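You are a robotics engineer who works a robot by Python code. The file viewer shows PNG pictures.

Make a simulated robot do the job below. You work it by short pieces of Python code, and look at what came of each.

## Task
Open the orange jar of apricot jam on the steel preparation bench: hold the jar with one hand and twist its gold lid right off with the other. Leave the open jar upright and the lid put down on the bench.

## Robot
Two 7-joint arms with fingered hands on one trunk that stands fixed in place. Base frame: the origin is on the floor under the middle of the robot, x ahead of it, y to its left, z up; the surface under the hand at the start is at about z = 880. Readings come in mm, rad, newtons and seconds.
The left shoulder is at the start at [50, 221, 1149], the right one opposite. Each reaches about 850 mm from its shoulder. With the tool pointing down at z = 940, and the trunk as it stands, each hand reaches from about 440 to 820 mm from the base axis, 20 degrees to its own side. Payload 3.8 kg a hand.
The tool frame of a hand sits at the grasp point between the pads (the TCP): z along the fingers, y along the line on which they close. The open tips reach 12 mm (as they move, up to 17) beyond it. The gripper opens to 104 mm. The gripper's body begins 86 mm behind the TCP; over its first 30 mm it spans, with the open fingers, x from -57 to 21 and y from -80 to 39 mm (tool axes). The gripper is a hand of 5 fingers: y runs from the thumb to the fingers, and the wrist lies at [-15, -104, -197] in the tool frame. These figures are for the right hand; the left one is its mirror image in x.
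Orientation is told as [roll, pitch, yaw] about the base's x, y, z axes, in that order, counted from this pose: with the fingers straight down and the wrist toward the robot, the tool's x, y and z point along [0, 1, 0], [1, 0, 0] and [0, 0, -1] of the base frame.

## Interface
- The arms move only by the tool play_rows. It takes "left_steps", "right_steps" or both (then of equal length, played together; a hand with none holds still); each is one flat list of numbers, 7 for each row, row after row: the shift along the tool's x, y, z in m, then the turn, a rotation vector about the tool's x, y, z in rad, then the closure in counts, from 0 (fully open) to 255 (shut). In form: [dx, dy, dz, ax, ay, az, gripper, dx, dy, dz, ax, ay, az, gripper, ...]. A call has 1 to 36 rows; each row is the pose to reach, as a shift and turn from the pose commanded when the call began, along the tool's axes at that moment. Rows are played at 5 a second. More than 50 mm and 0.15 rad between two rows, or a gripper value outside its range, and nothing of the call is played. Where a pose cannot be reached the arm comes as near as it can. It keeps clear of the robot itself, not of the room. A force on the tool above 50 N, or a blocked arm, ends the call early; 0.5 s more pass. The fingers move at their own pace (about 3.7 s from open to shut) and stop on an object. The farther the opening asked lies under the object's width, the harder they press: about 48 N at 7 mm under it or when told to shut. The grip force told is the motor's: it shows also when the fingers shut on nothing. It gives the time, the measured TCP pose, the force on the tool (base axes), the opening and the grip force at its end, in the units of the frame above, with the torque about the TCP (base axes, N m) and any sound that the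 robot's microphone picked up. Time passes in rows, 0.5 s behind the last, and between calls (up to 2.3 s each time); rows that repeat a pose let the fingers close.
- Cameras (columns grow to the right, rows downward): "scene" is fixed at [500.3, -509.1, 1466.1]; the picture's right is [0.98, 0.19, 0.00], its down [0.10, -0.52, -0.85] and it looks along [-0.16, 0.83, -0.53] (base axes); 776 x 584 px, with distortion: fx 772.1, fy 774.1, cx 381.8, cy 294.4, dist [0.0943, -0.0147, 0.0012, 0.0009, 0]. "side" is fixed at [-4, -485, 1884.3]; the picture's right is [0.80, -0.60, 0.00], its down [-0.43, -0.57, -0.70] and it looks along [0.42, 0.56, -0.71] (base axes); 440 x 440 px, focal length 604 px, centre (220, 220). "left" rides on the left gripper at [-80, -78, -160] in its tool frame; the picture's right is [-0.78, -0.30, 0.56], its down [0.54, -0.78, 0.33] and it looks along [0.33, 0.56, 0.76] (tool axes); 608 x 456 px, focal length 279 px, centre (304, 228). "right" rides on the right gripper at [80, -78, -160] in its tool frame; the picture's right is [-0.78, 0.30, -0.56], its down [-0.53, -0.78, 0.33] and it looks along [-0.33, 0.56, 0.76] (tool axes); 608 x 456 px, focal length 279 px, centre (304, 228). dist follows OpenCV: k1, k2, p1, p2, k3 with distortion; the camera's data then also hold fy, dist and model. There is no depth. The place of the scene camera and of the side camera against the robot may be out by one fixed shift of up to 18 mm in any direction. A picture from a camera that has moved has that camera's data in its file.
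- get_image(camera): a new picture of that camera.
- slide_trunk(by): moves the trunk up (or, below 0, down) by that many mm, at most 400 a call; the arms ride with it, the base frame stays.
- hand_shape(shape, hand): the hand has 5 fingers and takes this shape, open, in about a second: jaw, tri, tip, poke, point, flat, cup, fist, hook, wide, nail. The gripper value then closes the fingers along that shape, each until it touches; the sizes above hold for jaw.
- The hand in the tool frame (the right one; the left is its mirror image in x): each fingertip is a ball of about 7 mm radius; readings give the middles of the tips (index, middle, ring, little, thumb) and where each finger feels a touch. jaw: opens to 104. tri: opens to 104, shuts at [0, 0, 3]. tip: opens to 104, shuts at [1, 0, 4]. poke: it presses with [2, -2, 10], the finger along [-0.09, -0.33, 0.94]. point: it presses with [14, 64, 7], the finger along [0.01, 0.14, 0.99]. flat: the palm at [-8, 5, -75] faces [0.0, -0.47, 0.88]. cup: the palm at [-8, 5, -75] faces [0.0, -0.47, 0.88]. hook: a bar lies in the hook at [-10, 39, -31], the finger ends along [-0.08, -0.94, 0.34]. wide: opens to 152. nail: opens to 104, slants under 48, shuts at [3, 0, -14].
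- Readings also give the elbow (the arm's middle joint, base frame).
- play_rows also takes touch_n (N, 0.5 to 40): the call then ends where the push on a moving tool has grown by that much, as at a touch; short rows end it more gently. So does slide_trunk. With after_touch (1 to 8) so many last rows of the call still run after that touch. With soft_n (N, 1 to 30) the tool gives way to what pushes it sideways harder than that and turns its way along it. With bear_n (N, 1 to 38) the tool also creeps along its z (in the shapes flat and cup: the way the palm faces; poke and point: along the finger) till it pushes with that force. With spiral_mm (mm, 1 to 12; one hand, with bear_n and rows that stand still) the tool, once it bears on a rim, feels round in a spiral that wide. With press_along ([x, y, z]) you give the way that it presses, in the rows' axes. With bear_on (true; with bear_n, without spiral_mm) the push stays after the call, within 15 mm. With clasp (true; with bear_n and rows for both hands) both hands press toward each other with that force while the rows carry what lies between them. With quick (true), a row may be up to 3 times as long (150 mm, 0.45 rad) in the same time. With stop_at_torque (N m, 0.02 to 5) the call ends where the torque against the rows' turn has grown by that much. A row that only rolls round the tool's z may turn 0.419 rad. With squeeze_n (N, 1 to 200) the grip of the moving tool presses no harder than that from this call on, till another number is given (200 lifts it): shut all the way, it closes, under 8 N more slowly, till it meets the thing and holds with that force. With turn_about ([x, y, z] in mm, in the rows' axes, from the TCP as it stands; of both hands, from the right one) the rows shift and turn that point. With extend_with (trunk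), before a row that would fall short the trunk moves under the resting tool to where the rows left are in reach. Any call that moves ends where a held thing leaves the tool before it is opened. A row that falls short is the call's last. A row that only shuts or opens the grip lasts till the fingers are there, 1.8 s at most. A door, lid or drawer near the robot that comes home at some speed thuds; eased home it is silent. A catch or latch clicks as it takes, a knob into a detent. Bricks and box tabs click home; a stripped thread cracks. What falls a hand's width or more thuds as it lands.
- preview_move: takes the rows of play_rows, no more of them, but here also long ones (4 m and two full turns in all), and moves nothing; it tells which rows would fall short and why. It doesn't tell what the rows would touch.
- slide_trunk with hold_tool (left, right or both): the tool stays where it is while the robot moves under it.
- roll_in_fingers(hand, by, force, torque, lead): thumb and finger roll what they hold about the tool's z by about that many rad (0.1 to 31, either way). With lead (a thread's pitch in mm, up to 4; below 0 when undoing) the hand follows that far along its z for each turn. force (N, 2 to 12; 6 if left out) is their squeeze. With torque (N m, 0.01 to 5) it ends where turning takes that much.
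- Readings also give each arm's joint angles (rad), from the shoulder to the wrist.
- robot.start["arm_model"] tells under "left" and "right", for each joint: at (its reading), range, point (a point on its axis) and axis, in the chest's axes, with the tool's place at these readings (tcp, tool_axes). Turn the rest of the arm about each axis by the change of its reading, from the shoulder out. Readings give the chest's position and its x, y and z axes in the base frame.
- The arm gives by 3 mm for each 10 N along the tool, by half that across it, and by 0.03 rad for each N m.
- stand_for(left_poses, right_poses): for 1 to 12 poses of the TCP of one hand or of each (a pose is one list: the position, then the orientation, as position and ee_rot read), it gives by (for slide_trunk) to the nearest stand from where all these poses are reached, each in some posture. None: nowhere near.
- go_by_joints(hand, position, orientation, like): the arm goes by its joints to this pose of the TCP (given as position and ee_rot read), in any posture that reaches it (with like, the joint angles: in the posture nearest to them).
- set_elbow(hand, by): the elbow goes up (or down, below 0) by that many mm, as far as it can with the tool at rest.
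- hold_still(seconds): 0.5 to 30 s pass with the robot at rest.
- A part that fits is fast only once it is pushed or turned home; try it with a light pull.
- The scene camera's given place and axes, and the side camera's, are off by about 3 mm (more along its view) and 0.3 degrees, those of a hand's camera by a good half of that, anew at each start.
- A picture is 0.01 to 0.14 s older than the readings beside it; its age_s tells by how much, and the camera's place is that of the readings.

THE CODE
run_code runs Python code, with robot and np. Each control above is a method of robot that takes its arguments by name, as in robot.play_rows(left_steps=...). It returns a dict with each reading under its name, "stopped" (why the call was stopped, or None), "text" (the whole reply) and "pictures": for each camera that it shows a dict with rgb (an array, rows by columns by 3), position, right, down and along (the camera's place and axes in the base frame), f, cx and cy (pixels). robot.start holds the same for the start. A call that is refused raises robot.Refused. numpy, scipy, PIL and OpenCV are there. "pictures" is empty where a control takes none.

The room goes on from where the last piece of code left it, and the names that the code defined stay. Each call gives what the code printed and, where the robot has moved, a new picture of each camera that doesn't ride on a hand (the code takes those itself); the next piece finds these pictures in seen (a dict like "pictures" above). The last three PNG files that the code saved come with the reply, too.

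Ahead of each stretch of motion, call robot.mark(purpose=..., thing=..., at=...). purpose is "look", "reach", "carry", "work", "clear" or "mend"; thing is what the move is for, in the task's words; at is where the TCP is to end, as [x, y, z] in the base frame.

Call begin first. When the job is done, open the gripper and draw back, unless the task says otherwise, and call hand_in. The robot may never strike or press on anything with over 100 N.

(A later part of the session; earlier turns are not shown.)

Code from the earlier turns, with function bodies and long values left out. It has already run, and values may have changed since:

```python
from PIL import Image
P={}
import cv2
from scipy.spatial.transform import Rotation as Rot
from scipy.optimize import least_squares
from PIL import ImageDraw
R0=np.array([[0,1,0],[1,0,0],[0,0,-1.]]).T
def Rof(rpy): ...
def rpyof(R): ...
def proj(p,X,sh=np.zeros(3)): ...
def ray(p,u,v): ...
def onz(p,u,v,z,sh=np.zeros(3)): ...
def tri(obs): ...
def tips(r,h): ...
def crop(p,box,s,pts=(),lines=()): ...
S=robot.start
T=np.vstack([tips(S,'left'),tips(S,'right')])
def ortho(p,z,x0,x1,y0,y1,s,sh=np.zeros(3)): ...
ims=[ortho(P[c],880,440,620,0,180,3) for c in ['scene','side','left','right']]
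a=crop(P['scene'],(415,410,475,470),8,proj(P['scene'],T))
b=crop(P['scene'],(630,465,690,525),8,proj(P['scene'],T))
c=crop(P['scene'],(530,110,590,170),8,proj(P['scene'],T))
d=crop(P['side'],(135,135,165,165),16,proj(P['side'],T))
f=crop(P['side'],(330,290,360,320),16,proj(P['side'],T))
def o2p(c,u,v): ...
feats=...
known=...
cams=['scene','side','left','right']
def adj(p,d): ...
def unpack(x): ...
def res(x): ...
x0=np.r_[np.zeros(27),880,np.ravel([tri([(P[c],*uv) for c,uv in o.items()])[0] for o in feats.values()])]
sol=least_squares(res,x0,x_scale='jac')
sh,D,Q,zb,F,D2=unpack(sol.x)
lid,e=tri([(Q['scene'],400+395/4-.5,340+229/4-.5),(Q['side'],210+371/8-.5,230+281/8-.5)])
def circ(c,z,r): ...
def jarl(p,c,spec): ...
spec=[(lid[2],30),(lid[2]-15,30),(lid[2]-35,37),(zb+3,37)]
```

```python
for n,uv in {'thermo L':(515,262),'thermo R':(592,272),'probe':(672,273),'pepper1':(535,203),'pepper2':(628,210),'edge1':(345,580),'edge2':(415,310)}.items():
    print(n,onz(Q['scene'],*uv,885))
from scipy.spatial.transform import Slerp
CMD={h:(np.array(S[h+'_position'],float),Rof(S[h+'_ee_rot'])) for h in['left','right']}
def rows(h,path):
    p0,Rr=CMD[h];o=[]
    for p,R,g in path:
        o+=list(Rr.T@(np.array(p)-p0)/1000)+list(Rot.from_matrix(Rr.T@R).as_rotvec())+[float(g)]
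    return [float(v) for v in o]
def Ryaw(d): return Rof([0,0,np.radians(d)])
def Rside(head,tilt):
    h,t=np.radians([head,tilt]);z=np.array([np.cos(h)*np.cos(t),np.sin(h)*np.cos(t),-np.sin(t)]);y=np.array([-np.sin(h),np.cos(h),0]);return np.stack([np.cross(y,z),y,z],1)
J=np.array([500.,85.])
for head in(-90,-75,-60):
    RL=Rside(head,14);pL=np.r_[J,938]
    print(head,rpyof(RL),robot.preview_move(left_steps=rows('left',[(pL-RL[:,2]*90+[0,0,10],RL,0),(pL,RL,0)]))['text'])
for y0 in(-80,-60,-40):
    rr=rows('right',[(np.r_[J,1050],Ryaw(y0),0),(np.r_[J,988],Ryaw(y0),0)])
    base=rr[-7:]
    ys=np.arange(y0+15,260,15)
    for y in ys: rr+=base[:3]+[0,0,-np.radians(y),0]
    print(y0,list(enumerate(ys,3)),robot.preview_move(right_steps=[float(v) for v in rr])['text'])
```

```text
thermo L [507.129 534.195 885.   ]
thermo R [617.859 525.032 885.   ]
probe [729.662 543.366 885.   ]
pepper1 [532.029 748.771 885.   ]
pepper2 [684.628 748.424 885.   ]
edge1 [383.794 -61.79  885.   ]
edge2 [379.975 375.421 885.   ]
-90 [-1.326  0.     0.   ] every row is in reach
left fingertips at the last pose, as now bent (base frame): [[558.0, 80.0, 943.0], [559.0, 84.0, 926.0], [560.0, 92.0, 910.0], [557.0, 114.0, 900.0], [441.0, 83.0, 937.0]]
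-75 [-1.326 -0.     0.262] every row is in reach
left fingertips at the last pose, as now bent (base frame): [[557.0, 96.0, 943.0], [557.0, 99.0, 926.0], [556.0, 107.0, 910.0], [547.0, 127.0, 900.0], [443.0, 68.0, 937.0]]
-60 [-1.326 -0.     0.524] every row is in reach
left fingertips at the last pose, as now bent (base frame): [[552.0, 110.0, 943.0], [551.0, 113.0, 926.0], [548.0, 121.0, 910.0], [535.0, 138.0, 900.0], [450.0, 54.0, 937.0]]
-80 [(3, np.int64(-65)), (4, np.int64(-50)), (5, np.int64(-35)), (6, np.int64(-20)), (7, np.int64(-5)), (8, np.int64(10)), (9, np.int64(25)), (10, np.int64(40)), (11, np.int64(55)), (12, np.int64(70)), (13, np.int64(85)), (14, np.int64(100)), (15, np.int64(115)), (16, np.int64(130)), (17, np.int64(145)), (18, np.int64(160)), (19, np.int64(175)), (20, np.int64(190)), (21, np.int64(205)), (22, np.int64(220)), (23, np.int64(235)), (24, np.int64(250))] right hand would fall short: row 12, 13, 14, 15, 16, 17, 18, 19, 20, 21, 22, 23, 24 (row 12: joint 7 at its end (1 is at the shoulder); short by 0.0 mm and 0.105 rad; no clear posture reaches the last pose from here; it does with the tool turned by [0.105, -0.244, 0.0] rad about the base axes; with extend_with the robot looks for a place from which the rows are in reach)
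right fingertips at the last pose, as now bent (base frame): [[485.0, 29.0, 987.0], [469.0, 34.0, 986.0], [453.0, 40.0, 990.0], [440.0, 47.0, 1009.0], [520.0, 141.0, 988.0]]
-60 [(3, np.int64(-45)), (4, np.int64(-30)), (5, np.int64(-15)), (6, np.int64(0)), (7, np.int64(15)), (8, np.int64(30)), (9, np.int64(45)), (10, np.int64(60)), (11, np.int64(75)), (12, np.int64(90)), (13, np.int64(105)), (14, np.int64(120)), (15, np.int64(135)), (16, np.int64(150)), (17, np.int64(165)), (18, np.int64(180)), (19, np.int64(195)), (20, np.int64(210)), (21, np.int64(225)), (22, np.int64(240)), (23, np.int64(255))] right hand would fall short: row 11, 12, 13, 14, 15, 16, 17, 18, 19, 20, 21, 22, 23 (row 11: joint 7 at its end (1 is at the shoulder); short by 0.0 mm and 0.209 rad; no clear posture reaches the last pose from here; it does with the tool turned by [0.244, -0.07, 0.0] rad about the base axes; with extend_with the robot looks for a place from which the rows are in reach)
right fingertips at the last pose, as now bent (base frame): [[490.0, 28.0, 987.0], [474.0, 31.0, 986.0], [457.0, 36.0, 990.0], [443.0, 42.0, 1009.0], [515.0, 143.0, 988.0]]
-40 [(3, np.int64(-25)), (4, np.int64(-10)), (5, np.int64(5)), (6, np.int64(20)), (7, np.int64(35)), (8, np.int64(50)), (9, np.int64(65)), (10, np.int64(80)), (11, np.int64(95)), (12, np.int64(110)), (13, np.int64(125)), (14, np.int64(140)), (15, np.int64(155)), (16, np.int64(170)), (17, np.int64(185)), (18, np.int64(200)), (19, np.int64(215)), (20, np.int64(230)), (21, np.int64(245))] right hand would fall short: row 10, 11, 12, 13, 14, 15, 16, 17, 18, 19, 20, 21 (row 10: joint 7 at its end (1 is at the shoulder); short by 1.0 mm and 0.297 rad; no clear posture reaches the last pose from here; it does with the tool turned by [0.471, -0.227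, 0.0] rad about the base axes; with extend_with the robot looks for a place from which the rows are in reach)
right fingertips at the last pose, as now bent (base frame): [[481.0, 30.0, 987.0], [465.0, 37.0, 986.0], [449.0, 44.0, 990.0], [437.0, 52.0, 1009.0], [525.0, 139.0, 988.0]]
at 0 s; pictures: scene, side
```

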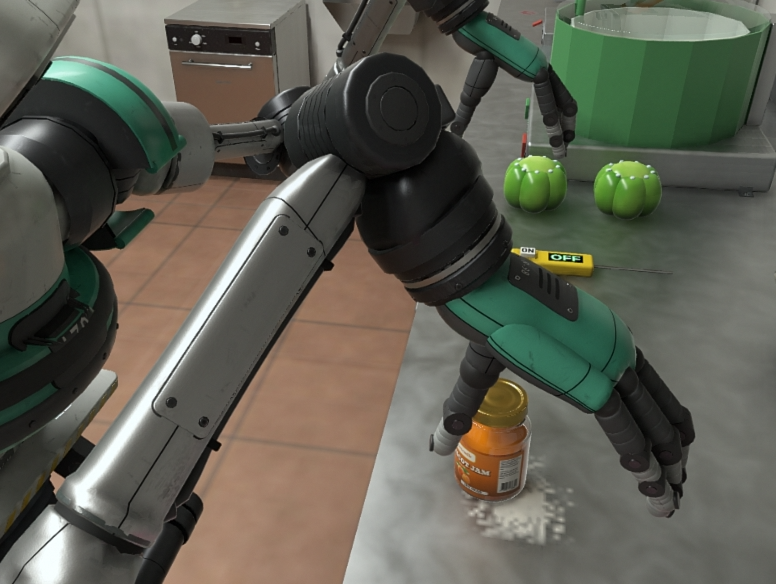

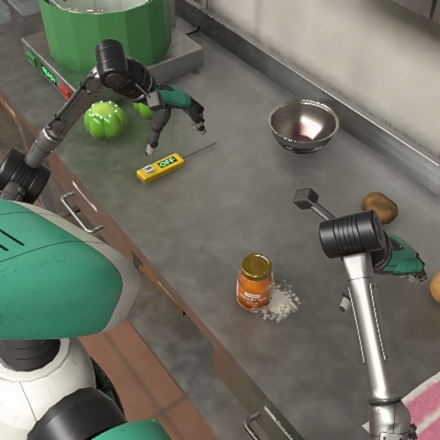

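```python
for head in(100,90,75,60,45):
    RL=Rside(head,14)@Rot.from_rotvec([0,0,np.pi]).as_matrix();pL=np.r_[J,938]
    print(head,rpyof(RL),robot.preview_move(right_steps=rows('right',[(pL-RL[:,2]*90+[0,0,10],RL,0),(pL,RL,0)]))['text'])
for h,y0s in(('left',(-175,-160,-140,-120,-100)),('right',(-130,-110,-95))):
  for y0 in y0s:
    rr=rows(h,[(np.r_[J,1050],Ryaw(y0),0),(np.r_[J,988],Ryaw(y0),0)])
    base=rr[-7:]
    ys=list(range(y0+15,140,15))
    for y in ys: rr+=base[:3]+[0,0,-np.radians(y),0]
    print(h,y0,list(enumerate(ys,3)),robot.preview_move(**{h+'_steps':[float(v) for v in rr]})['text'])
```

```text
100 [ 1.326 -0.     0.175] every row is in reach
right fingertips at the last pose, as now bent (base frame): [[556.0, 100.0, 945.0], [558.0, 97.0, 928.0], [559.0, 89.0, 913.0], [561.0, 67.0, 903.0], [441.0, 77.0, 939.0]]
90 [ 1.326 -0.    -0.   ] every row is in reach
right fingertips at the last pose, as now bent (base frame): [[558.0, 90.0, 945.0], [559.0, 87.0, 928.0], [559.0, 79.0, 913.0], [557.0, 57.0, 903.0], [441.0, 88.0, 939.0]]
75 [ 1.326 -0.    -0.262] every row is in reach
right fingertips at the last pose, as now bent (base frame): [[557.0, 75.0, 945.0], [557.0, 72.0, 928.0], [555.0, 64.0, 913.0], [547.0, 43.0, 903.0], [443.0, 103.0, 939.0]]
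60 [ 1.326 -0.    -0.524] right hand would fall short: row 1, 2 (row 1: joint 5 at its end (1 is at the shoulder); short by 60.0 mm and 0.349 rad; another posture of the arm reaches the last pose; with extend_with the robot looks for a place from which the rows are in reach)
right fingertips at the last pose, as now bent (base frame): [[552.0, 60.0, 945.0], [551.0, 57.0, 928.0], [548.0, 50.0, 913.0], [535.0, 32.0, 903.0], [450.0, 117.0, 939.0]]
45 [ 1.326  0.    -0.785] every row is in reach
right fingertips at the last pose, as now bent (base frame): [[544.0, 48.0, 945.0], [542.0, 45.0, 928.0], [537.0, 39.0, 913.0], [520.0, 25.0, 903.0], [459.0, 129.0, 939.0]]
left -175 [(3, -160), (4, -145), (5, -130), (6, -115), (7, -100), (8, -85), (9, -70), (10, -55), (11, -40), (12, -25), (13, -10), (14, 5), (15, 20), (16, 35), (17, 50), (18, 65), (19, 80), (20, 95), (21, 110), (22, 125)] every row is in reach
left fingertips at the last pose, as now bent (base frame): [[471.0, 136.0, 985.0], [457.0, 127.0, 984.0], [442.0, 118.0, 988.0], [432.0, 107.0, 1007.0], [534.0, 37.0, 986.0]]
left -160 [(3, -145), (4, -130), (5, -115), (6, -100), (7, -85), (8, -70), (9, -55), (10, -40), (11, -25), (12, -10), (13, 5), (14, 20), (15, 35), (16, 50), (17, 65), (18, 80), (19, 95), (20, 110), (21, 125)] every row is in reach
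left fingertips at the last pose, as now bent (base frame): [[471.0, 136.0, 985.0], [457.0, 127.0, 984.0], [442.0, 118.0, 988.0], [432.0, 107.0, 1007.0], [534.0, 37.0, 986.0]]
left -140 [(3, -125), (4, -110), (5, -95), (6, -80), (7, -65), (8, -50), (9, -35), (10, -20), (11, -5), (12, 10), (13, 25), (14, 40), (15, 55), (16, 70), (17, 85), (18, 100), (19, 115), (20, 130)] every row is in reach
left fingertips at the last pose, as now bent (base frame): [[467.0, 133.0, 985.0], [453.0, 123.0, 984.0], [440.0, 113.0, 988.0], [430.0, 101.0, 1007.0], [538.0, 40.0, 986.0]]
left -120 [(3, -105), (4, -90), (5, -75), (6, -60), (7, -45), (8, -30), (9, -15), (10, 0), (11, 15), (12, 30), (13, 45), (14, 60), (15, 75), (16, 90), (17, 105), (18, 120), (19, 135)] every row is in reach
left fingertips at the last pose, as now bent (base frame): [[463.0, 130.0, 985.0], [450.0, 119.0, 984.0], [438.0, 107.0, 988.0], [429.0, 95.0, 1007.0], [541.0, 43.0, 986.0]]
left -100 [(3, -85), (4, -70), (5, -55), (6, -40), (7, -25), (8, -10), (9, 5), (10, 20), (11, 35), (12, 50), (13, 65), (14, 80), (15, 95), (16, 110), (17, 125)] every row is in reach
left fingertips at the last pose, as now bent (base frame): [[471.0, 136.0, 985.0], [457.0, 127.0, 984.0], [442.0, 118.0, 988.0], [432.0, 107.0, 1007.0], [534.0, 37.0, 986.0]]
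right -130 [(3, -115), (4, -100), (5, -85), (6, -70), (7, -55), (8, -40), (9, -25), (10, -10), (11, 5), (12, 20), (13, 35), (14, 50), (15, 65), (16, 80), (17, 95), (18, 110), (19, 125)] right hand would fall short: row 1, 2, 3, 4, 16, 17, 18, 19 (row 1: joint 2, 6 at its end (1 is at the shoulder); short by 52.0 mm and 0.436 rad; another posture of the arm reaches the last pose; with extend_with the robot looks for a place from which the rows are in reach)
right fingertips at the last pose, as now bent (base frame): [[462.0, 130.0, 987.0], [475.0, 140.0, 986.0], [489.0, 150.0, 990.0], [502.0, 157.0, 1009.0], [534.0, 37.0, 988.0]]
right -110 [(3, -95), (4, -80), (5, -65), (6, -50), (7, -35), (8, -20), (9, -5), (10, 10), (11, 25), (12, 40), (13, 55), (14, 70), (15, 85), (16, 100), (17, 115), (18, 130)] right hand would fall short: row 1, 2, 3, 14, 15, 16, 17, 18 (row 1: joint 2, 6 at its end (1 is at the shoulder); short by 30.0 mm and 0.209 rad; another posture of the arm reaches the last pose; with extend_with the robot looks for a place from which the rows are in reach)
right fingertips at the last pose, as now bent (base frame): [[458.0, 126.0, 987.0], [470.0, 138.0, 986.0], [483.0, 149.0, 990.0], [496.0, 157.0, 1009.0], [538.0, 40.0, 988.0]]
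right -95 [(3, -80), (4, -65), (5, -50), (6, -35), (7, -20), (8, -5), (9, 10), (10, 25), (11, 40), (12, 55), (13, 70), (14, 85), (15, 100), (16, 115), (17, 130)] right hand would fall short: row 1, 2, 13, 14, 15, 16, 17 (row 1: joint 2, 6 at its end (1 is at the shoulder); short by 11.0 mm and 0.07 rad; another posture of the arm reaches the last pose; with extend_with the robot looks for a place from which the rows are in reach)
right fingertips at the last pose, as now bent (base frame): [[458.0, 126.0, 987.0], [470.0, 138.0, 986.0], [483.0, 149.0, 990.0], [496.0, 157.0, 1009.0], [538.0, 40.0, 988.0]]
at 0 s; pictures: scene, side
```

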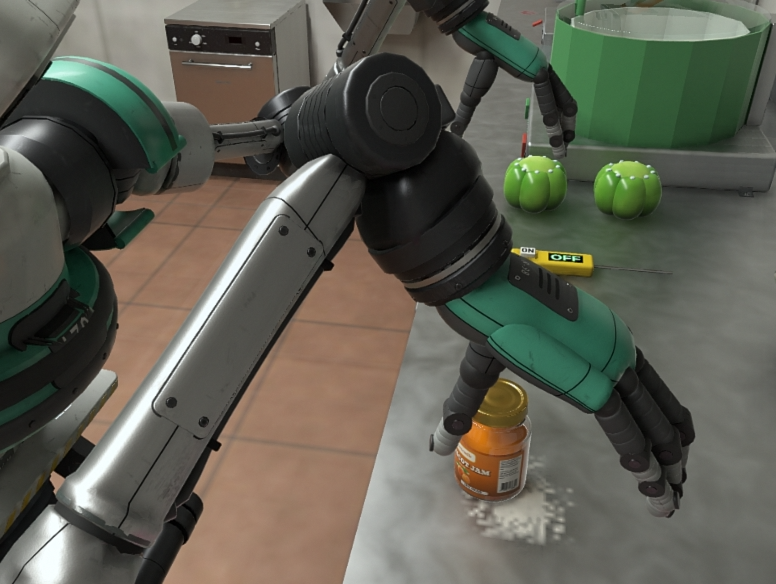

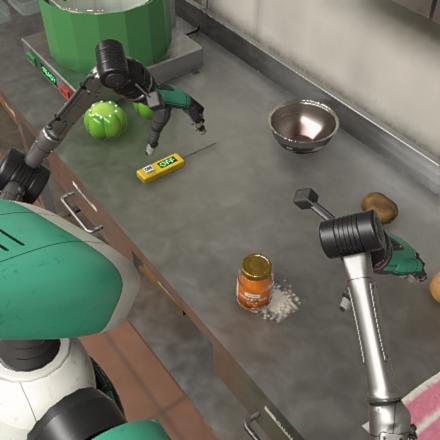

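```python
def RsideR(head,tilt): return Rside(head,tilt)@Rot.from_rotvec([0,0,np.pi]).as_matrix()
def ease(n,a=.25):
    t=(np.arange(n)+.5)/n;v=np.minimum(1,np.minimum(t,1-t)/a);return np.cumsum(v)/v.sum()
def bez(pts,s):
    pts=[np.array(p,float) for p in pts]
    while len(pts)>1: pts=[a*(1-s)+b*s for a,b in zip(pts[:-1],pts[1:])]
    return pts[0]
def sl(Ra,Rb,s): return Ra@Rot.from_rotvec(Rot.from_matrix(Ra.T@Rb).as_rotvec()*s).as_matrix()
def rows(h,path):
    p0,Rr=CMD[h];o=[];prev=np.zeros(3)
    for p,R,g in path:
        v=Rot.from_matrix(Rr.T@R).as_rotvec();a=np.linalg.norm(v)
        if a>1e-6:
            v=min([v/a*(a+2*np.pi*k) for k in(-2,-1,0,1)],key=lambda w:np.linalg.norm(w-prev))
        prev=v
        o+=list(Rr.T@(np.array(p)-p0)/1000)+list(v)+[float(g)]
    return [float(v) for v in o]
for y0 in(-260,-230,-210,-195,-178):
    path=[(np.r_[490,200,1110],Ryaw(y0/2),0),(np.r_[J,1050],Ryaw(y0),0),(np.r_[J,988],Ryaw(y0),0)]
    ys=list(range(y0+15,215,15))
    path+=[(np.r_[J,988],Ryaw(y),0) for y in ys]
    print(y0,list(enumerate(ys,4))[-8:],robot.preview_move(left_steps=rows('left',path))['text'].split('\n')[0])
RR=RsideR(90,14);pR=np.r_[J,938]
pre=pR-RR[:,2]*85
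path=[(bez([CMD['right'][0],pre-RR[:,2]*110+[0,0,20],pre],s),sl(CMD['right'][1],RR,s),0) for s in ease(14)]+[(pre+(pR-pre)*s,RR,0) for s in ease(5)]
print(robot.preview_move(right_steps=rows('right',path))['text'])
# own FK / IK
AM=S['arm_model']
def fk(h,q,r=S):
    m=AM[h];R=np.eye(3);t=np.zeros(3);pts=[]
    for a,p,ax,qq in zip(m['at'],m['point'],m['axis'],q):
        p=np.array(p);pts.append(R@p+t);Ri=Rot.from_rotvec(np.array(ax)*(qq-a)).as_matrix();t=t+R@(p-Ri@p);R=R@Ri
    C=np.array(r['chest axes']).T;c=np.array(r['chest position'])
    return C@(R@np.array(m['tcp'])+t)+c,C@R@np.array(m['tool_axes']).T,np.array(pts)@C.T+c
def ik(h,p,R,q0,r=S):
    lo,hi=np.array(AM[h]['range']).T
    def f(q):
        a,b,_=fk(h,q,r);return np.r_[a-p,200*Rot.from_matrix(b.T@R).as_rotvec(),2*(q-q0)]
    s=least_squares(f,np.clip(q0,lo+1e-3,hi-1e-3),bounds=(lo,hi));return s.x,np.linalg.norm(s.fun[:6])
q=np.array(S['right_joint angles'])
for p,R,g in path:
    q,e=ik('right',p,R,q);print(p.round(),q.round(2),round(e,1),fk('right',q)[2][[3,5]].round().tolist())
```

```text
-260 [(27, 100), (28, 115), (29, 130), (30, 145), (31, 160), (32, 175), (33, 190), (34, 205)] left hand would fall short: row 2, 3, 4, 5, 6, 30, 31, 32, 33, 34 (row 2: joint 6, 7 at its end (1 is at the shoulder); short by 56.0 mm and 0.995 rad; another posture of the arm reaches the last pose; with extend_with the robot looks for a place from which the rows are in reach)
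-230 [(25, 100), (26, 115), (27, 130), (28, 145), (29, 160), (30, 175), (31, 190), (32, 205)] left hand would fall short: row 2, 3, 4, 28, 29, 30, 31, 32 (row 2: joint 6, 7 at its end (1 is at the shoulder); short by 24.0 mm and 0.384 rad; another posture of the arm reaches the last pose; with extend_with the robot looks for a place from which the rows are in reach)
-210 [(24, 105), (25, 120), (26, 135), (27, 150), (28, 165), (29, 180), (30, 195), (31, 210)] left hand would fall short: row 27, 28, 29, 30, 31 (row 27: joint 3, 7 at its end (1 is at the shoulder); short by 1.0 mm and 0.244 rad; another posture of the arm reaches the last pose; with extend_with the robot looks for a place from which the rows are in reach)
-195 [(23, 105), (24, 120), (25, 135), (26, 150), (27, 165), (28, 180), (29, 195), (30, 210)] left hand would fall short: row 26, 27, 28, 29, 30 (row 26: joint 3, 7 at its end (1 is at the shoulder); short by 1.0 mm and 0.227 rad; another posture of the arm reaches the last pose; with extend_with the robot looks for a place from which the rows are in reach)
-178 [(22, 107), (23, 122), (24, 137), (25, 152), (26, 167), (27, 182), (28, 197), (29, 212)] left hand would fall short: row 25, 26, 27, 28, 29 (row 25: joint 3, 7 at its end (1 is at the shoulder); short by 1.0 mm and 0.279 rad; another posture of the arm reaches the last pose; with extend_with the robot looks for a place from which the rows are in reach)
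every row is in reach
right fingertips at the last pose, as now bent (base frame): [[558.0, 90.0, 945.0], [559.0, 87.0, 928.0], [559.0, 79.0, 913.0], [557.0, 57.0, 903.0], [441.0, 88.0, 939.0]]
[ 529. -154. 1134.] [ 1.62  0.75 -0.92  1.86 -2.04  1.79 -2.25] 0.0 [[280.0, -404.0, 1146.0], [425.0, -172.0, 1331.0]]
[ 526. -149. 1123.] [ 1.57  0.78 -0.9   1.9  -2.02  1.74 -2.22] 0.0 [[275.0, -410.0, 1137.0], [422.0, -178.0, 1319.0]]
[ 523. -142. 1106.] [ 1.49  0.82 -0.86  1.95 -2.    1.66 -2.16] 0.0 [[265.0, -420.0, 1122.0], [419.0, -188.0, 1299.0]]
[ 518. -130. 1084.] [ 1.38  0.88 -0.83  2.01 -1.98  1.53 -2.1 ] 0.0 [[249.0, -433.0, 1104.0], [414.0, -201.0, 1269.0]]
[ 514. -118. 1063.] [ 1.27  0.93 -0.79  2.06 -1.97  1.39 -2.04] 0.0 [[232.0, -443.0, 1087.0], [410.0, -211.0, 1238.0]]
[ 510. -105. 1044.] [ 1.16  0.98 -0.77  2.1  -1.97  1.24 -1.99] 0.0 [[215.0, -451.0, 1073.0], [406.0, -218.0, 1206.0]]
[ 507.  -90. 1027.] [ 1.05  1.01 -0.75  2.13 -1.98  1.08 -1.95] 0.0 [[200.0, -457.0, 1060.0], [403.0, -223.0, 1173.0]]
[ 505.  -75. 1010.] [ 0.94  1.02 -0.75  2.14 -2.    0.92 -1.91] 0.0 [[188.0, -459.0, 1046.0], [400.0, -225.0, 1139.0]]
[503. -58. 996.] [ 0.84  1.01 -0.74  2.14 -2.03  0.77 -1.88] 0.0 [[178.0, -458.0, 1032.0], [398.0, -224.0, 1104.0]]
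[501. -41. 983.] [ 0.75  0.98 -0.75  2.12 -2.06  0.62 -1.86] 0.0 [[171.0, -452.0, 1014.0], [397.0, -219.0, 1070.0]]
[500. -23. 971.] [ 0.67  0.93 -0.76  2.09 -2.07  0.49 -1.85] 0.0 [[166.0, -442.0, 995.0], [396.0, -210.0, 1035.0]]
[500.  -9. 964.] [ 0.63  0.88 -0.77  2.05 -2.07  0.39 -1.87] 0.0 [[164.0, -433.0, 981.0], [396.0, -201.0, 1011.0]]
[500.  -0. 960.] [ 0.61  0.85 -0.78  2.03 -2.06  0.34 -1.88] 0.0 [[163.0, -427.0, 974.0], [396.0, -195.0, 996.0]]
[500.   3. 959.] [ 0.6   0.84 -0.79  2.02 -2.06  0.32 -1.89] 0.0 [[163.0, -425.0, 971.0], [396.0, -192.0, 992.0]]
[500.  11. 956.] [ 0.59  0.81 -0.78  2.02 -2.11  0.33 -1.87] 0.0 [[165.0, -417.0, 963.0], [396.0, -184.0, 990.0]]
[500.  33. 951.] [ 0.57  0.72 -0.78  1.99 -2.21  0.37 -1.83] 0.0 [[168.0, -397.0, 946.0], [396.0, -162.0, 984.0]]
[500.  55. 946.] [ 0.56  0.63 -0.78  1.97 -2.29  0.4  -1.81] 0.0 [[171.0, -377.0, 932.0], [396.0, -140.0, 979.0]]
[500.  76. 940.] [ 0.55  0.55 -0.78  1.94 -2.37  0.43 -1.8 ] 0.0 [[174.0, -356.0, 920.0], [396.0, -119.0, 973.0]]
[500.  85. 938.] [ 0.55  0.52 -0.79  1.92 -2.4   0.44 -1.79] 0.0 [[175.0, -348.0, 916.0], [396.0, -110.0, 971.0]]
at 0 s; pictures: scene, side
```

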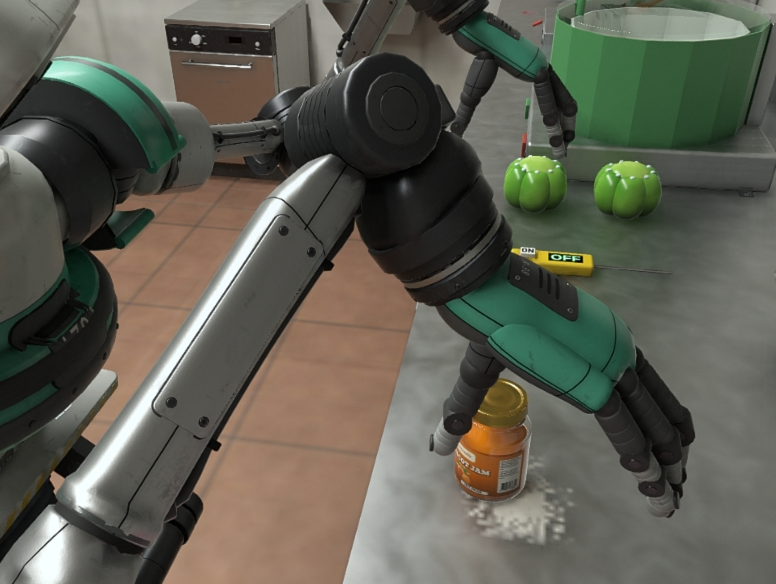

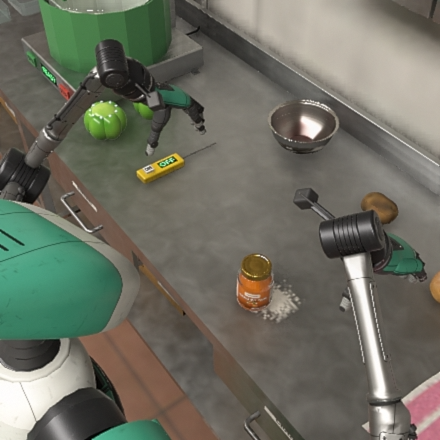

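```python
def brief(r,hs=('left','right')):
    print('t',r['t'],'stopped:',r['stopped'])
    for l in r['text'].split('\n'):
        if not l.startswith(('t:','chest axes','trunk travel')) and not any(l.startswith(o) for o in('left_','right_') if o[:-1] not in hs): print(' ',l)
def play(left=None,right=None,**kw):
    global last
    a={}
    if left:a['left_steps']=rows('left',left)
    if right:a['right_steps']=rows('right',right)
    r=robot.play_rows(**a,**kw);last=r
    for h,pa in(('left',left),('right',right)):
        if pa: CMD[h]=(np.array(pa[-1][0],float),pa[-1][1]) if not r['stopped'] else (np.array(r[h+'_position']),Rof(r[h+'_ee_rot']))
    return r
Y0=-190
n=27
hov=np.r_[J,1040]
pl=[(bez([CMD['left'][0],np.r_[J[0],J[1]+25,1125],hov],s),Ryaw(Y0*s),60*s) for s in ease(n,.16)]
pr=[(bez([CMD['right'][0],pre-RR[:,2]*110+[0,0,20],pre],s),sl(CMD['right'][1],RR,s),0) for s in ease(n)]
pv=robot.preview_move(left_steps=rows('left',pl),right_steps=rows('right',pr))['text'];print(pv)
if 'every row is in reach' in pv:
    robot.mark(purpose='reach',thing='orange jar of apricot jam',at=[500,85,938])
    r=robot.hand_shape(shape='tri',hand='left');print(r['left_fingertips'])
    r=play(pl,pr);brief(r)
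    H={c:robot.get_image(camera=c)['pictures'][c] for c in('left','right')}
    spec=[(984,28),(972.5,28),(955,35),(888,35)]
    crop(H['left'],(0,0,608,456),2,lines=jarl(H['left'],J,spec)).save('a.png')
    crop(H['right'],(0,0,608,456),2,lines=jarl(H['right'],J,spec)).save('b.png')
```

```text
every row is in reach
left fingertips at the last pose, as now bent (base frame): [[444.0, 101.0, 1037.0], [440.0, 84.0, 1036.0], [436.0, 68.0, 1040.0], [436.0, 52.0, 1059.0], [558.0, 75.0, 1038.0]]
right fingertips at the last pose, as now bent (base frame): [[558.0, 7.0, 966.0], [559.0, 4.0, 949.0], [559.0, -4.0, 933.0], [557.0, -26.0, 923.0], [441.0, 5.0, 960.0]]
[[-7.7, 57.9, 3.2], [9.3, 59.3, 4.2], [24.9, -8.2, -50.9], [36.4, -9.8, -55.9], [0.2, -58.7, 2.0]]
t 6.8 stopped: None
  left_position: [499.7, 86.1, 1038.8]
  left_ee_rot: [0.004, -0.003, 2.966]
  left_contact_force: [-0.3, -0.3, 0.1]
  left_wrist_torque: [0.01, -0.01, 0.0]
  left_gripper_width: 79.4
  left_grasp_force: 0.1
  left_shape: tri
  left_fingertips: [[-8.3, 46.9, 3.9], [8.1, 47.7, 4.2], [24.7, -7.1, -54.8], [36.6, -8.1, -61.9], [-0.2, -48.0, 3.6]]
  left_joint angles: [2.166, 0.096, -2.215, 0.92, 2.587, -2.014, -2.651]
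  left_elbow: [321.8, 225.1, 1260.3]
  right_position: [500.5, 3.1, 959.5]
  right_ee_rot: [1.328, 0.001, -0.001]
  right_contact_force: [0.2, -0.2, -0.2]
  right_wrist_torque: [0.0, 0.0, 0.0]
  right_gripper_width: 103.7
  right_grasp_force: 0.1
  right_shape: jaw
  right_fingertips: [[6.4, 57.9, 2.9], [-10.8, 58.5, 4.2], [-27.5, 58.6, 0.4], [-42.4, 56.7, -19.5], [0.0, -59.1, 2.0]]
  right_joint angles: [0.607, 0.838, -0.787, 2.021, -2.063, 0.325, -1.88]
  right_elbow: [163.8, -424.9, 970.2]
  left joints allow a turn about the tool's z of: [0.349, -2.443]
  right joints allow a turn about the tool's z of: [6.283, -0.175]
  chest position: [11.2, -0.1, 1154.9]
at 7 s; pictures: scene, side, a.png, b.png
```

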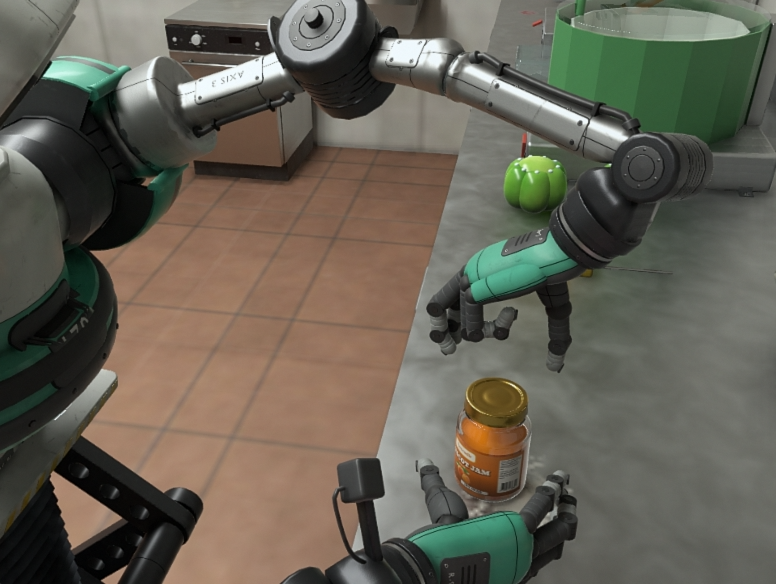

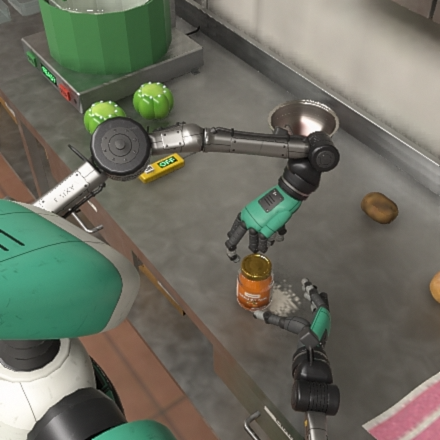

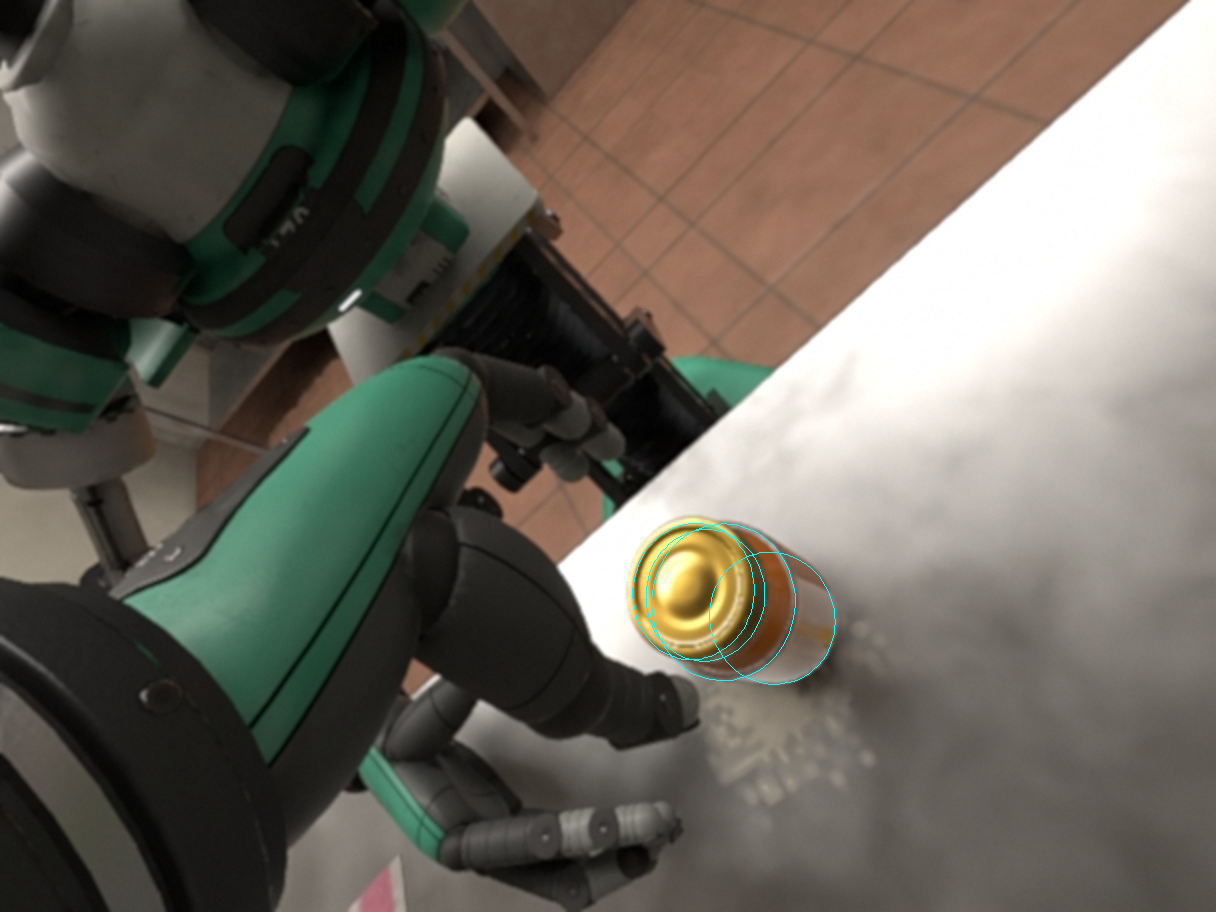

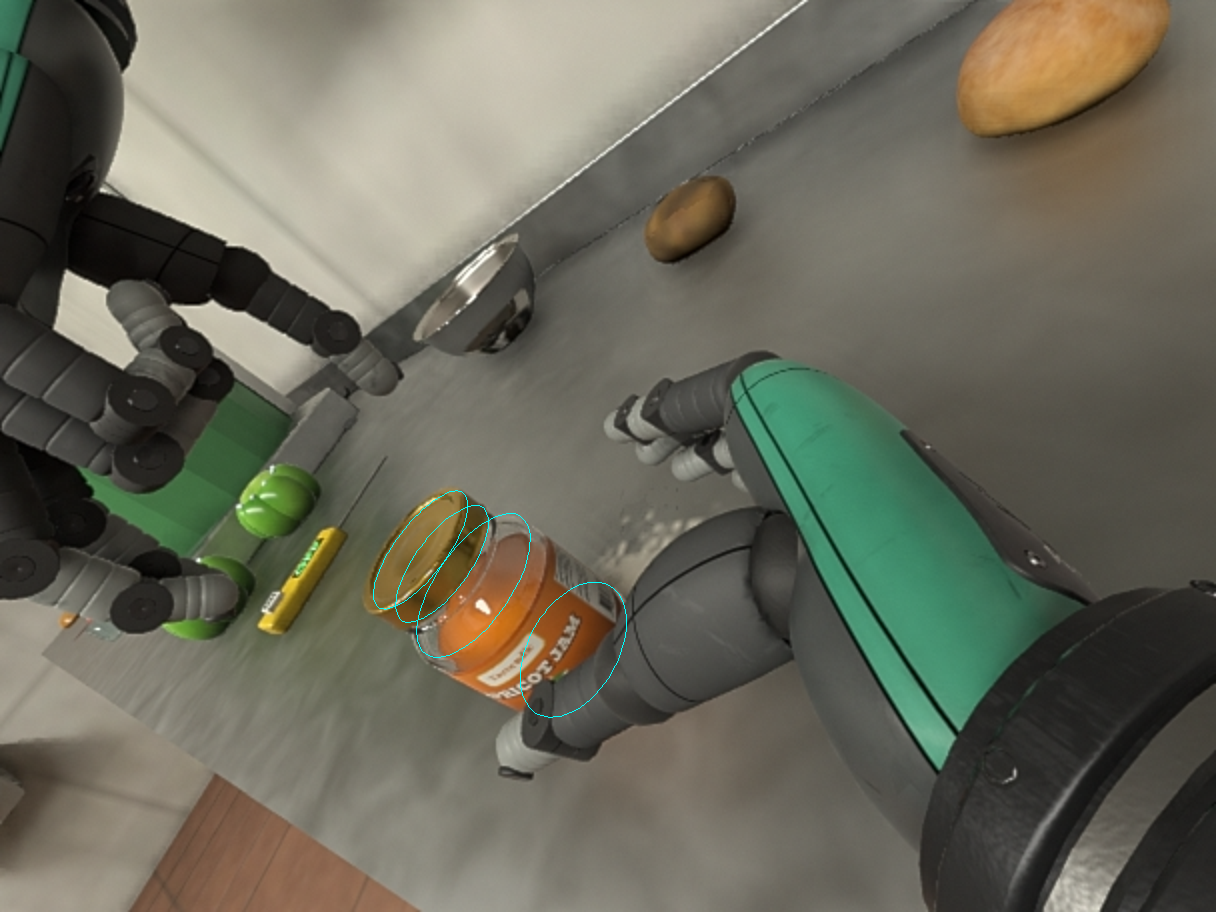

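```python
J=np.array([499.,85.3])
spec=[(985.5,28.3),(973.5,28.3),(955,35),(888,35)]
Q2=adj(seen['scene'],D2[0])
crop(H['left'],(300,245,430,355),8,lines=jarl(H['left'],J,spec)).save('a.png')
crop(H['right'],(170,230,320,370),7,lines=jarl(H['right'],J,spec)).save('b.png')
crop(Q2,(400,300,600,520),5,pts=proj(Q2,np.vstack([tips(last,'left'),tips(last,'right')])),lines=jarl(Q2,J,spec)).save('c.png')
```

```text
at 7 s; pictures: a.png, b.png, c.png
```

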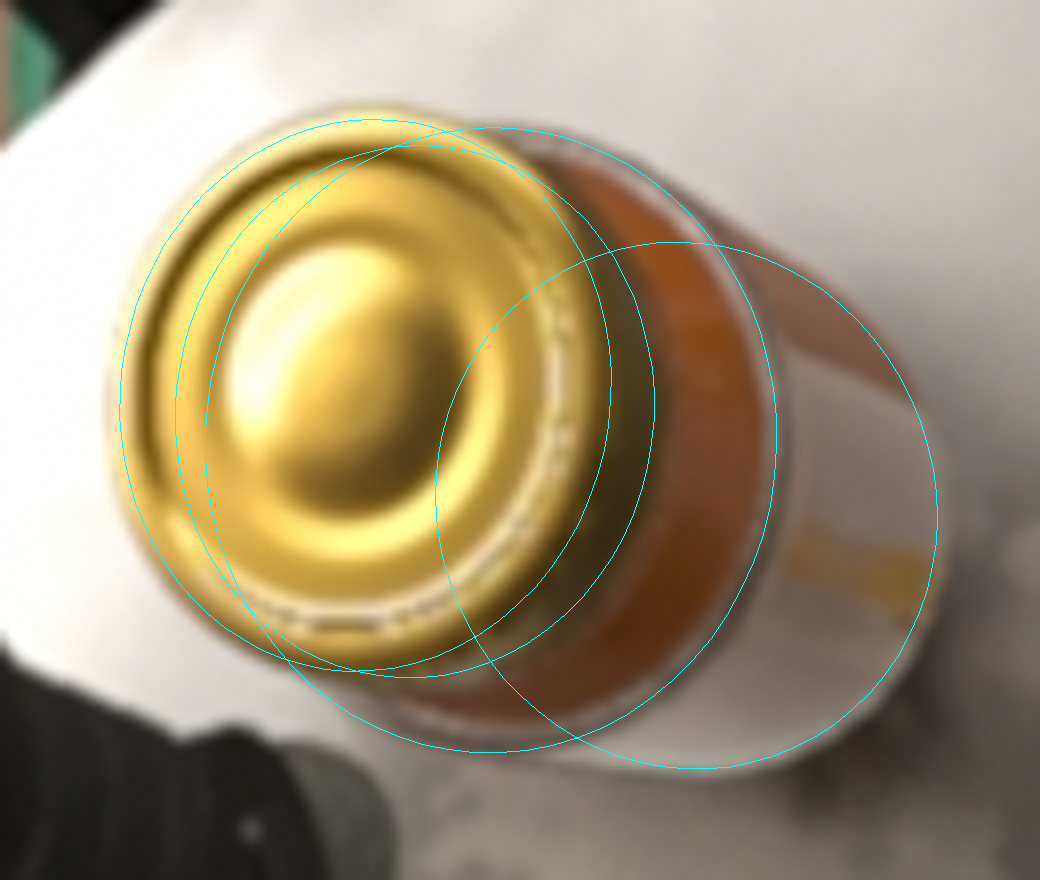

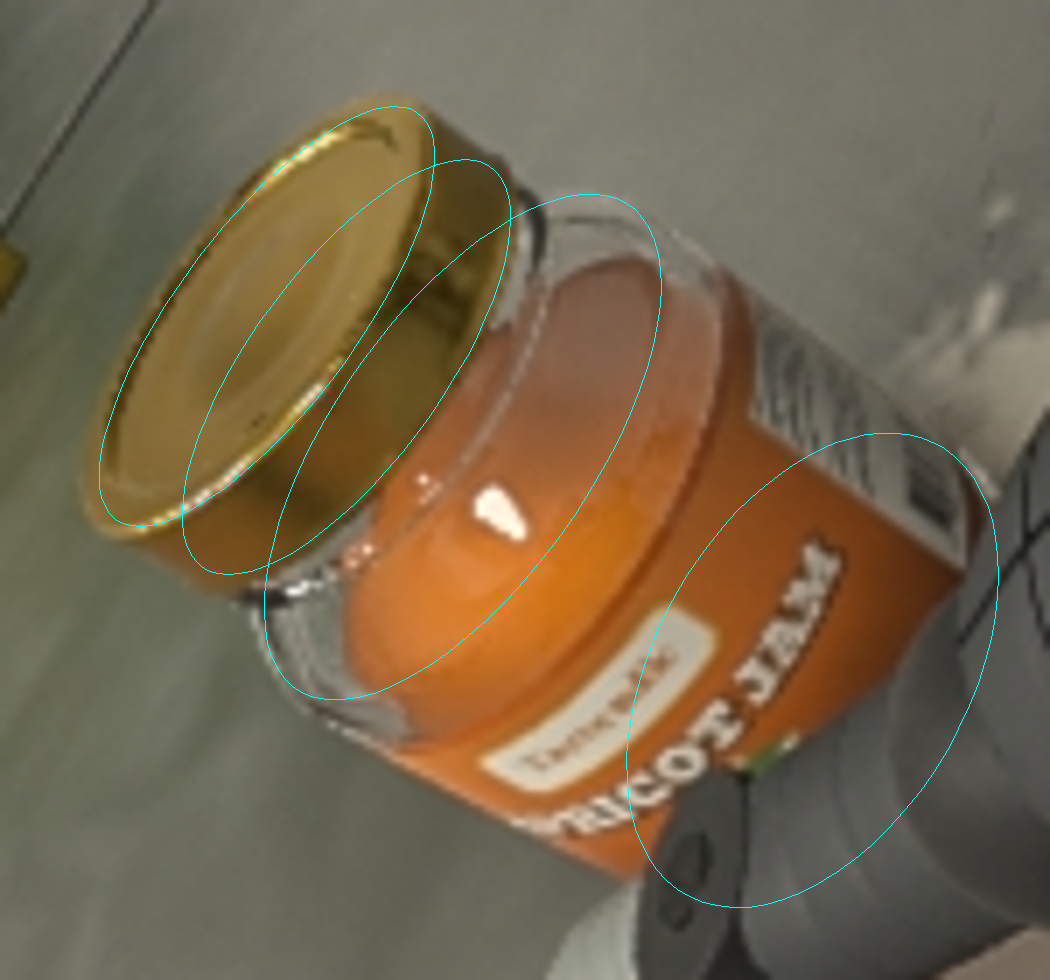

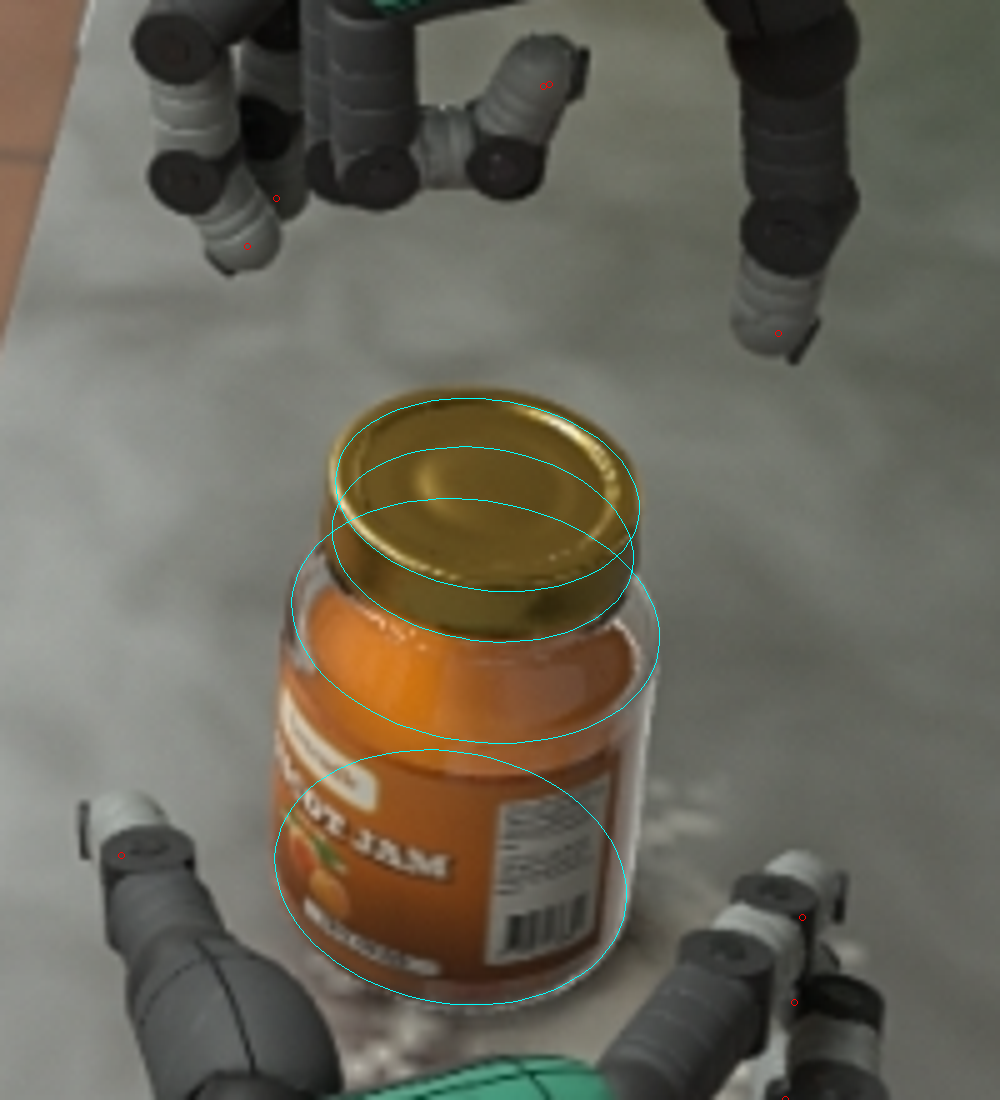

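```python
J=np.array([498.4,85.3])
pR=np.r_[J,936]+RR[:,2]*0
pLid=np.r_[J,984.5]
pl=[(pLid,Ryaw(Y0),60)]+[(pLid,Ryaw(y),60) for y in range(Y0+10,151,10)]
pr=[(pR,RR,30)]*len(pl)
print(list(enumerate(range(Y0+10,151,10),2)))
print(robot.preview_move(left_steps=rows('left',pl),right_steps=rows('right',pr))['text'])
q=np.array(last['left_joint angles'])
for p,R,g in pl:
    q,e=ik('left',p,R,q);print(np.degrees(rpyof(R)[2]).round(),q.round(2),round(e,1),fk('left',q)[2][[3,5]].round().tolist())
```

```text
[(2, -180), (3, -170), (4, -160), (5, -150), (6, -140), (7, -130), (8, -120), (9, -110), (10, -100), (11, -90), (12, -80), (13, -70), (14, -60), (15, -50), (16, -40), (17, -30), (18, -20), (19, -10), (20, 0), (21, 10), (22, 20), (23, 30), (24, 40), (25, 50), (26, 60), (27, 70), (28, 80), (29, 90), (30, 100), (31, 110), (32, 120), (33, 130), (34, 140), (35, 150)]
left hand would fall short: row 34, 35 (row 34: joint 3, 7 at its end (1 is at the shoulder); short by 2.0 mm and 0.052 rad; another posture of the arm reaches the last pose; with extend_with the robot looks for a place from which the rows are in reach)
left fingertips at the last pose, as now bent (base frame): [[461.0, 116.0, 980.0], [452.0, 101.0, 980.0], [492.0, 60.0, 1039.0], [487.0, 50.0, 1046.0], [540.0, 61.0, 981.0]]
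right fingertips at the last pose, as now bent (base frame): [[556.0, 90.0, 943.0], [557.0, 87.0, 926.0], [557.0, 79.0, 911.0], [555.0, 57.0, 901.0], [439.0, 88.0, 937.0]]
170.0 [ 2.1   0.11 -2.24  0.99  2.56 -1.9  -2.65] 0.0 [[328.0, 230.0, 1244.0], [599.0, 52.0, 1182.0]]
-180.0 [ 2.1   0.15 -2.25  0.99  2.62 -1.85 -2.51] 0.0 [[328.0, 240.0, 1244.0], [603.0, 70.0, 1182.0]]
-170.0 [ 2.11  0.19 -2.26  1.02  2.69 -1.79 -2.37] 0.0 [[326.0, 253.0, 1246.0], [604.0, 89.0, 1182.0]]
-160.0 [ 2.13  0.24 -2.27  1.07  2.74 -1.7  -2.23] 0.0 [[323.0, 268.0, 1249.0], [602.0, 107.0, 1182.0]]
-150.0 [ 2.15  0.29 -2.28  1.13  2.79 -1.61 -2.1 ] 0.0 [[317.0, 284.0, 1255.0], [596.0, 125.0, 1182.0]]
-140.0 [ 2.18  0.35 -2.3   1.21  2.83 -1.5  -1.97] 0.0 [[311.0, 299.0, 1261.0], [588.0, 141.0, 1182.0]]
-130.0 [ 2.22  0.4  -2.33  1.29  2.86 -1.37 -1.84] 0.0 [[302.0, 315.0, 1268.0], [577.0, 156.0, 1182.0]]
-120.0 [ 2.26  0.46 -2.34  1.38  2.86 -1.25 -1.7 ] 0.0 [[293.0, 332.0, 1273.0], [564.0, 168.0, 1182.0]]
-110.0 [ 2.3   0.51 -2.36  1.47  2.86 -1.12 -1.56] 0.0 [[282.0, 346.0, 1280.0], [548.0, 178.0, 1182.0]]
-100.0 [ 2.36  0.55 -2.4   1.56  2.86 -0.98 -1.43] 0.0 [[271.0, 356.0, 1289.0], [531.0, 186.0, 1182.0]]
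-90.0 [ 2.42  0.57 -2.46  1.65  2.86 -0.84 -1.28] 0.0 [[259.0, 363.0, 1300.0], [513.0, 190.0, 1182.0]]
-80.0 [ 2.5   0.57 -2.53  1.74  2.86 -0.7  -1.13] 0.0 [[248.0, 364.0, 1313.0], [495.0, 191.0, 1182.0]]
-70.0 [ 2.56  0.57 -2.57  1.82  2.79 -0.56 -0.92] 0.0 [[238.0, 366.0, 1323.0], [477.0, 189.0, 1182.0]]
-60.0 [ 2.59  0.59 -2.57  1.89  2.58 -0.46 -0.57] 0.0 [[230.0, 370.0, 1327.0], [459.0, 183.0, 1182.0]]
-50.0 [ 2.62  0.59 -2.57  1.96  2.28 -0.4  -0.13] 0.1 [[225.0, 371.0, 1332.0], [443.0, 175.0, 1182.0]]
-40.0 [ 2.64  0.58 -2.57  2.01  1.94 -0.39  0.36] 0.1 [[221.0, 367.0, 1338.0], [428.0, 164.0, 1182.0]]
-30.0 [ 2.67  0.54 -2.57  2.05  1.67 -0.43  0.81] 0.1 [[220.0, 357.0, 1347.0], [416.0, 151.0, 1182.0]]
-20.0 [ 2.69  0.48 -2.57  2.08  1.52 -0.5   1.15] 0.0 [[219.0, 342.0, 1357.0], [405.0, 135.0, 1182.0]]
-10.0 [ 2.71  0.42 -2.56  2.09  1.47 -0.59  1.41] 0.0 [[219.0, 324.0, 1366.0], [398.0, 118.0, 1182.0]]
0.0 [ 2.72  0.35 -2.54  2.08  1.48 -0.68  1.6 ] 0.0 [[221.0, 305.0, 1373.0], [394.0, 100.0, 1182.0]]
10.0 [ 2.72  0.28 -2.53  2.06  1.53 -0.77  1.76] 0.0 [[224.0, 286.0, 1378.0], [393.0, 82.0, 1182.0]]
20.0 [ 2.71  0.22 -2.51  2.02  1.61 -0.87  1.88] 0.0 [[227.0, 267.0, 1379.0], [395.0, 64.0, 1182.0]]
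30.0 [ 2.69  0.16 -2.49  1.97  1.7  -0.96  1.99] 0.0 [[232.0, 249.0, 1379.0], [400.0, 46.0, 1182.0]]
40.0 [ 2.67  0.1  -2.48  1.91  1.8  -1.06  2.08] 0.0 [[237.0, 233.0, 1376.0], [409.0, 30.0, 1182.0]]
50.0 [ 2.65  0.05 -2.48  1.84  1.9  -1.15  2.17] 0.0 [[243.0, 218.0, 1371.0], [420.0, 15.0, 1182.0]]
60.0 [ 2.61  0.01 -2.48  1.76  1.99 -1.24  2.25] 0.0 [[249.0, 205.0, 1365.0], [433.0, 2.0, 1182.0]]
70.0 [ 2.58 -0.03 -2.48  1.67  2.08 -1.33  2.34] 0.0 [[256.0, 194.0, 1357.0], [449.0, -8.0, 1182.0]]
80.0 [ 2.54 -0.06 -2.49  1.58  2.17 -1.41  2.42] 0.0 [[263.0, 185.0, 1348.0], [466.0, -15.0, 1182.0]]
90.0 [ 2.5  -0.09 -2.51  1.49  2.25 -1.49  2.51] 0.0 [[271.0, 177.0, 1339.0], [483.0, -19.0, 1182.0]]
100.0 [ 2.46 -0.11 -2.53  1.4   2.34 -1.57  2.6 ] 0.0 [[278.0, 172.0, 1328.0], [502.0, -20.0, 1182.0]]
110.0 [ 2.42 -0.12 -2.55  1.31  2.42 -1.64  2.7 ] 0.0 [[285.0, 168.0, 1318.0], [520.0, -18.0, 1182.0]]
120.0 [ 2.38 -0.13 -2.57  1.23  2.5  -1.7   2.81] 0.0 [[292.0, 167.0, 1307.0], [538.0, -13.0, 1182.0]]
130.0 [ 2.33 -0.12 -2.57  1.15  2.56 -1.76  2.93] 0.0 [[300.0, 170.0, 1296.0], [554.0, -4.0, 1182.0]]
140.0 [ 2.27 -0.1  -2.57  1.05  2.62 -1.83  3.  ] 10.0 [[308.0, 175.0, 1282.0], [575.0, 9.0, 1182.0]]
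150.0 [ 2.17 -0.1  -2.57  0.87  2.66 -1.94  3.  ] 33.5 [[320.0, 175.0, 1257.0], [603.0, 26.0, 1181.0]]
at 7 s; pictures: scene, side
```

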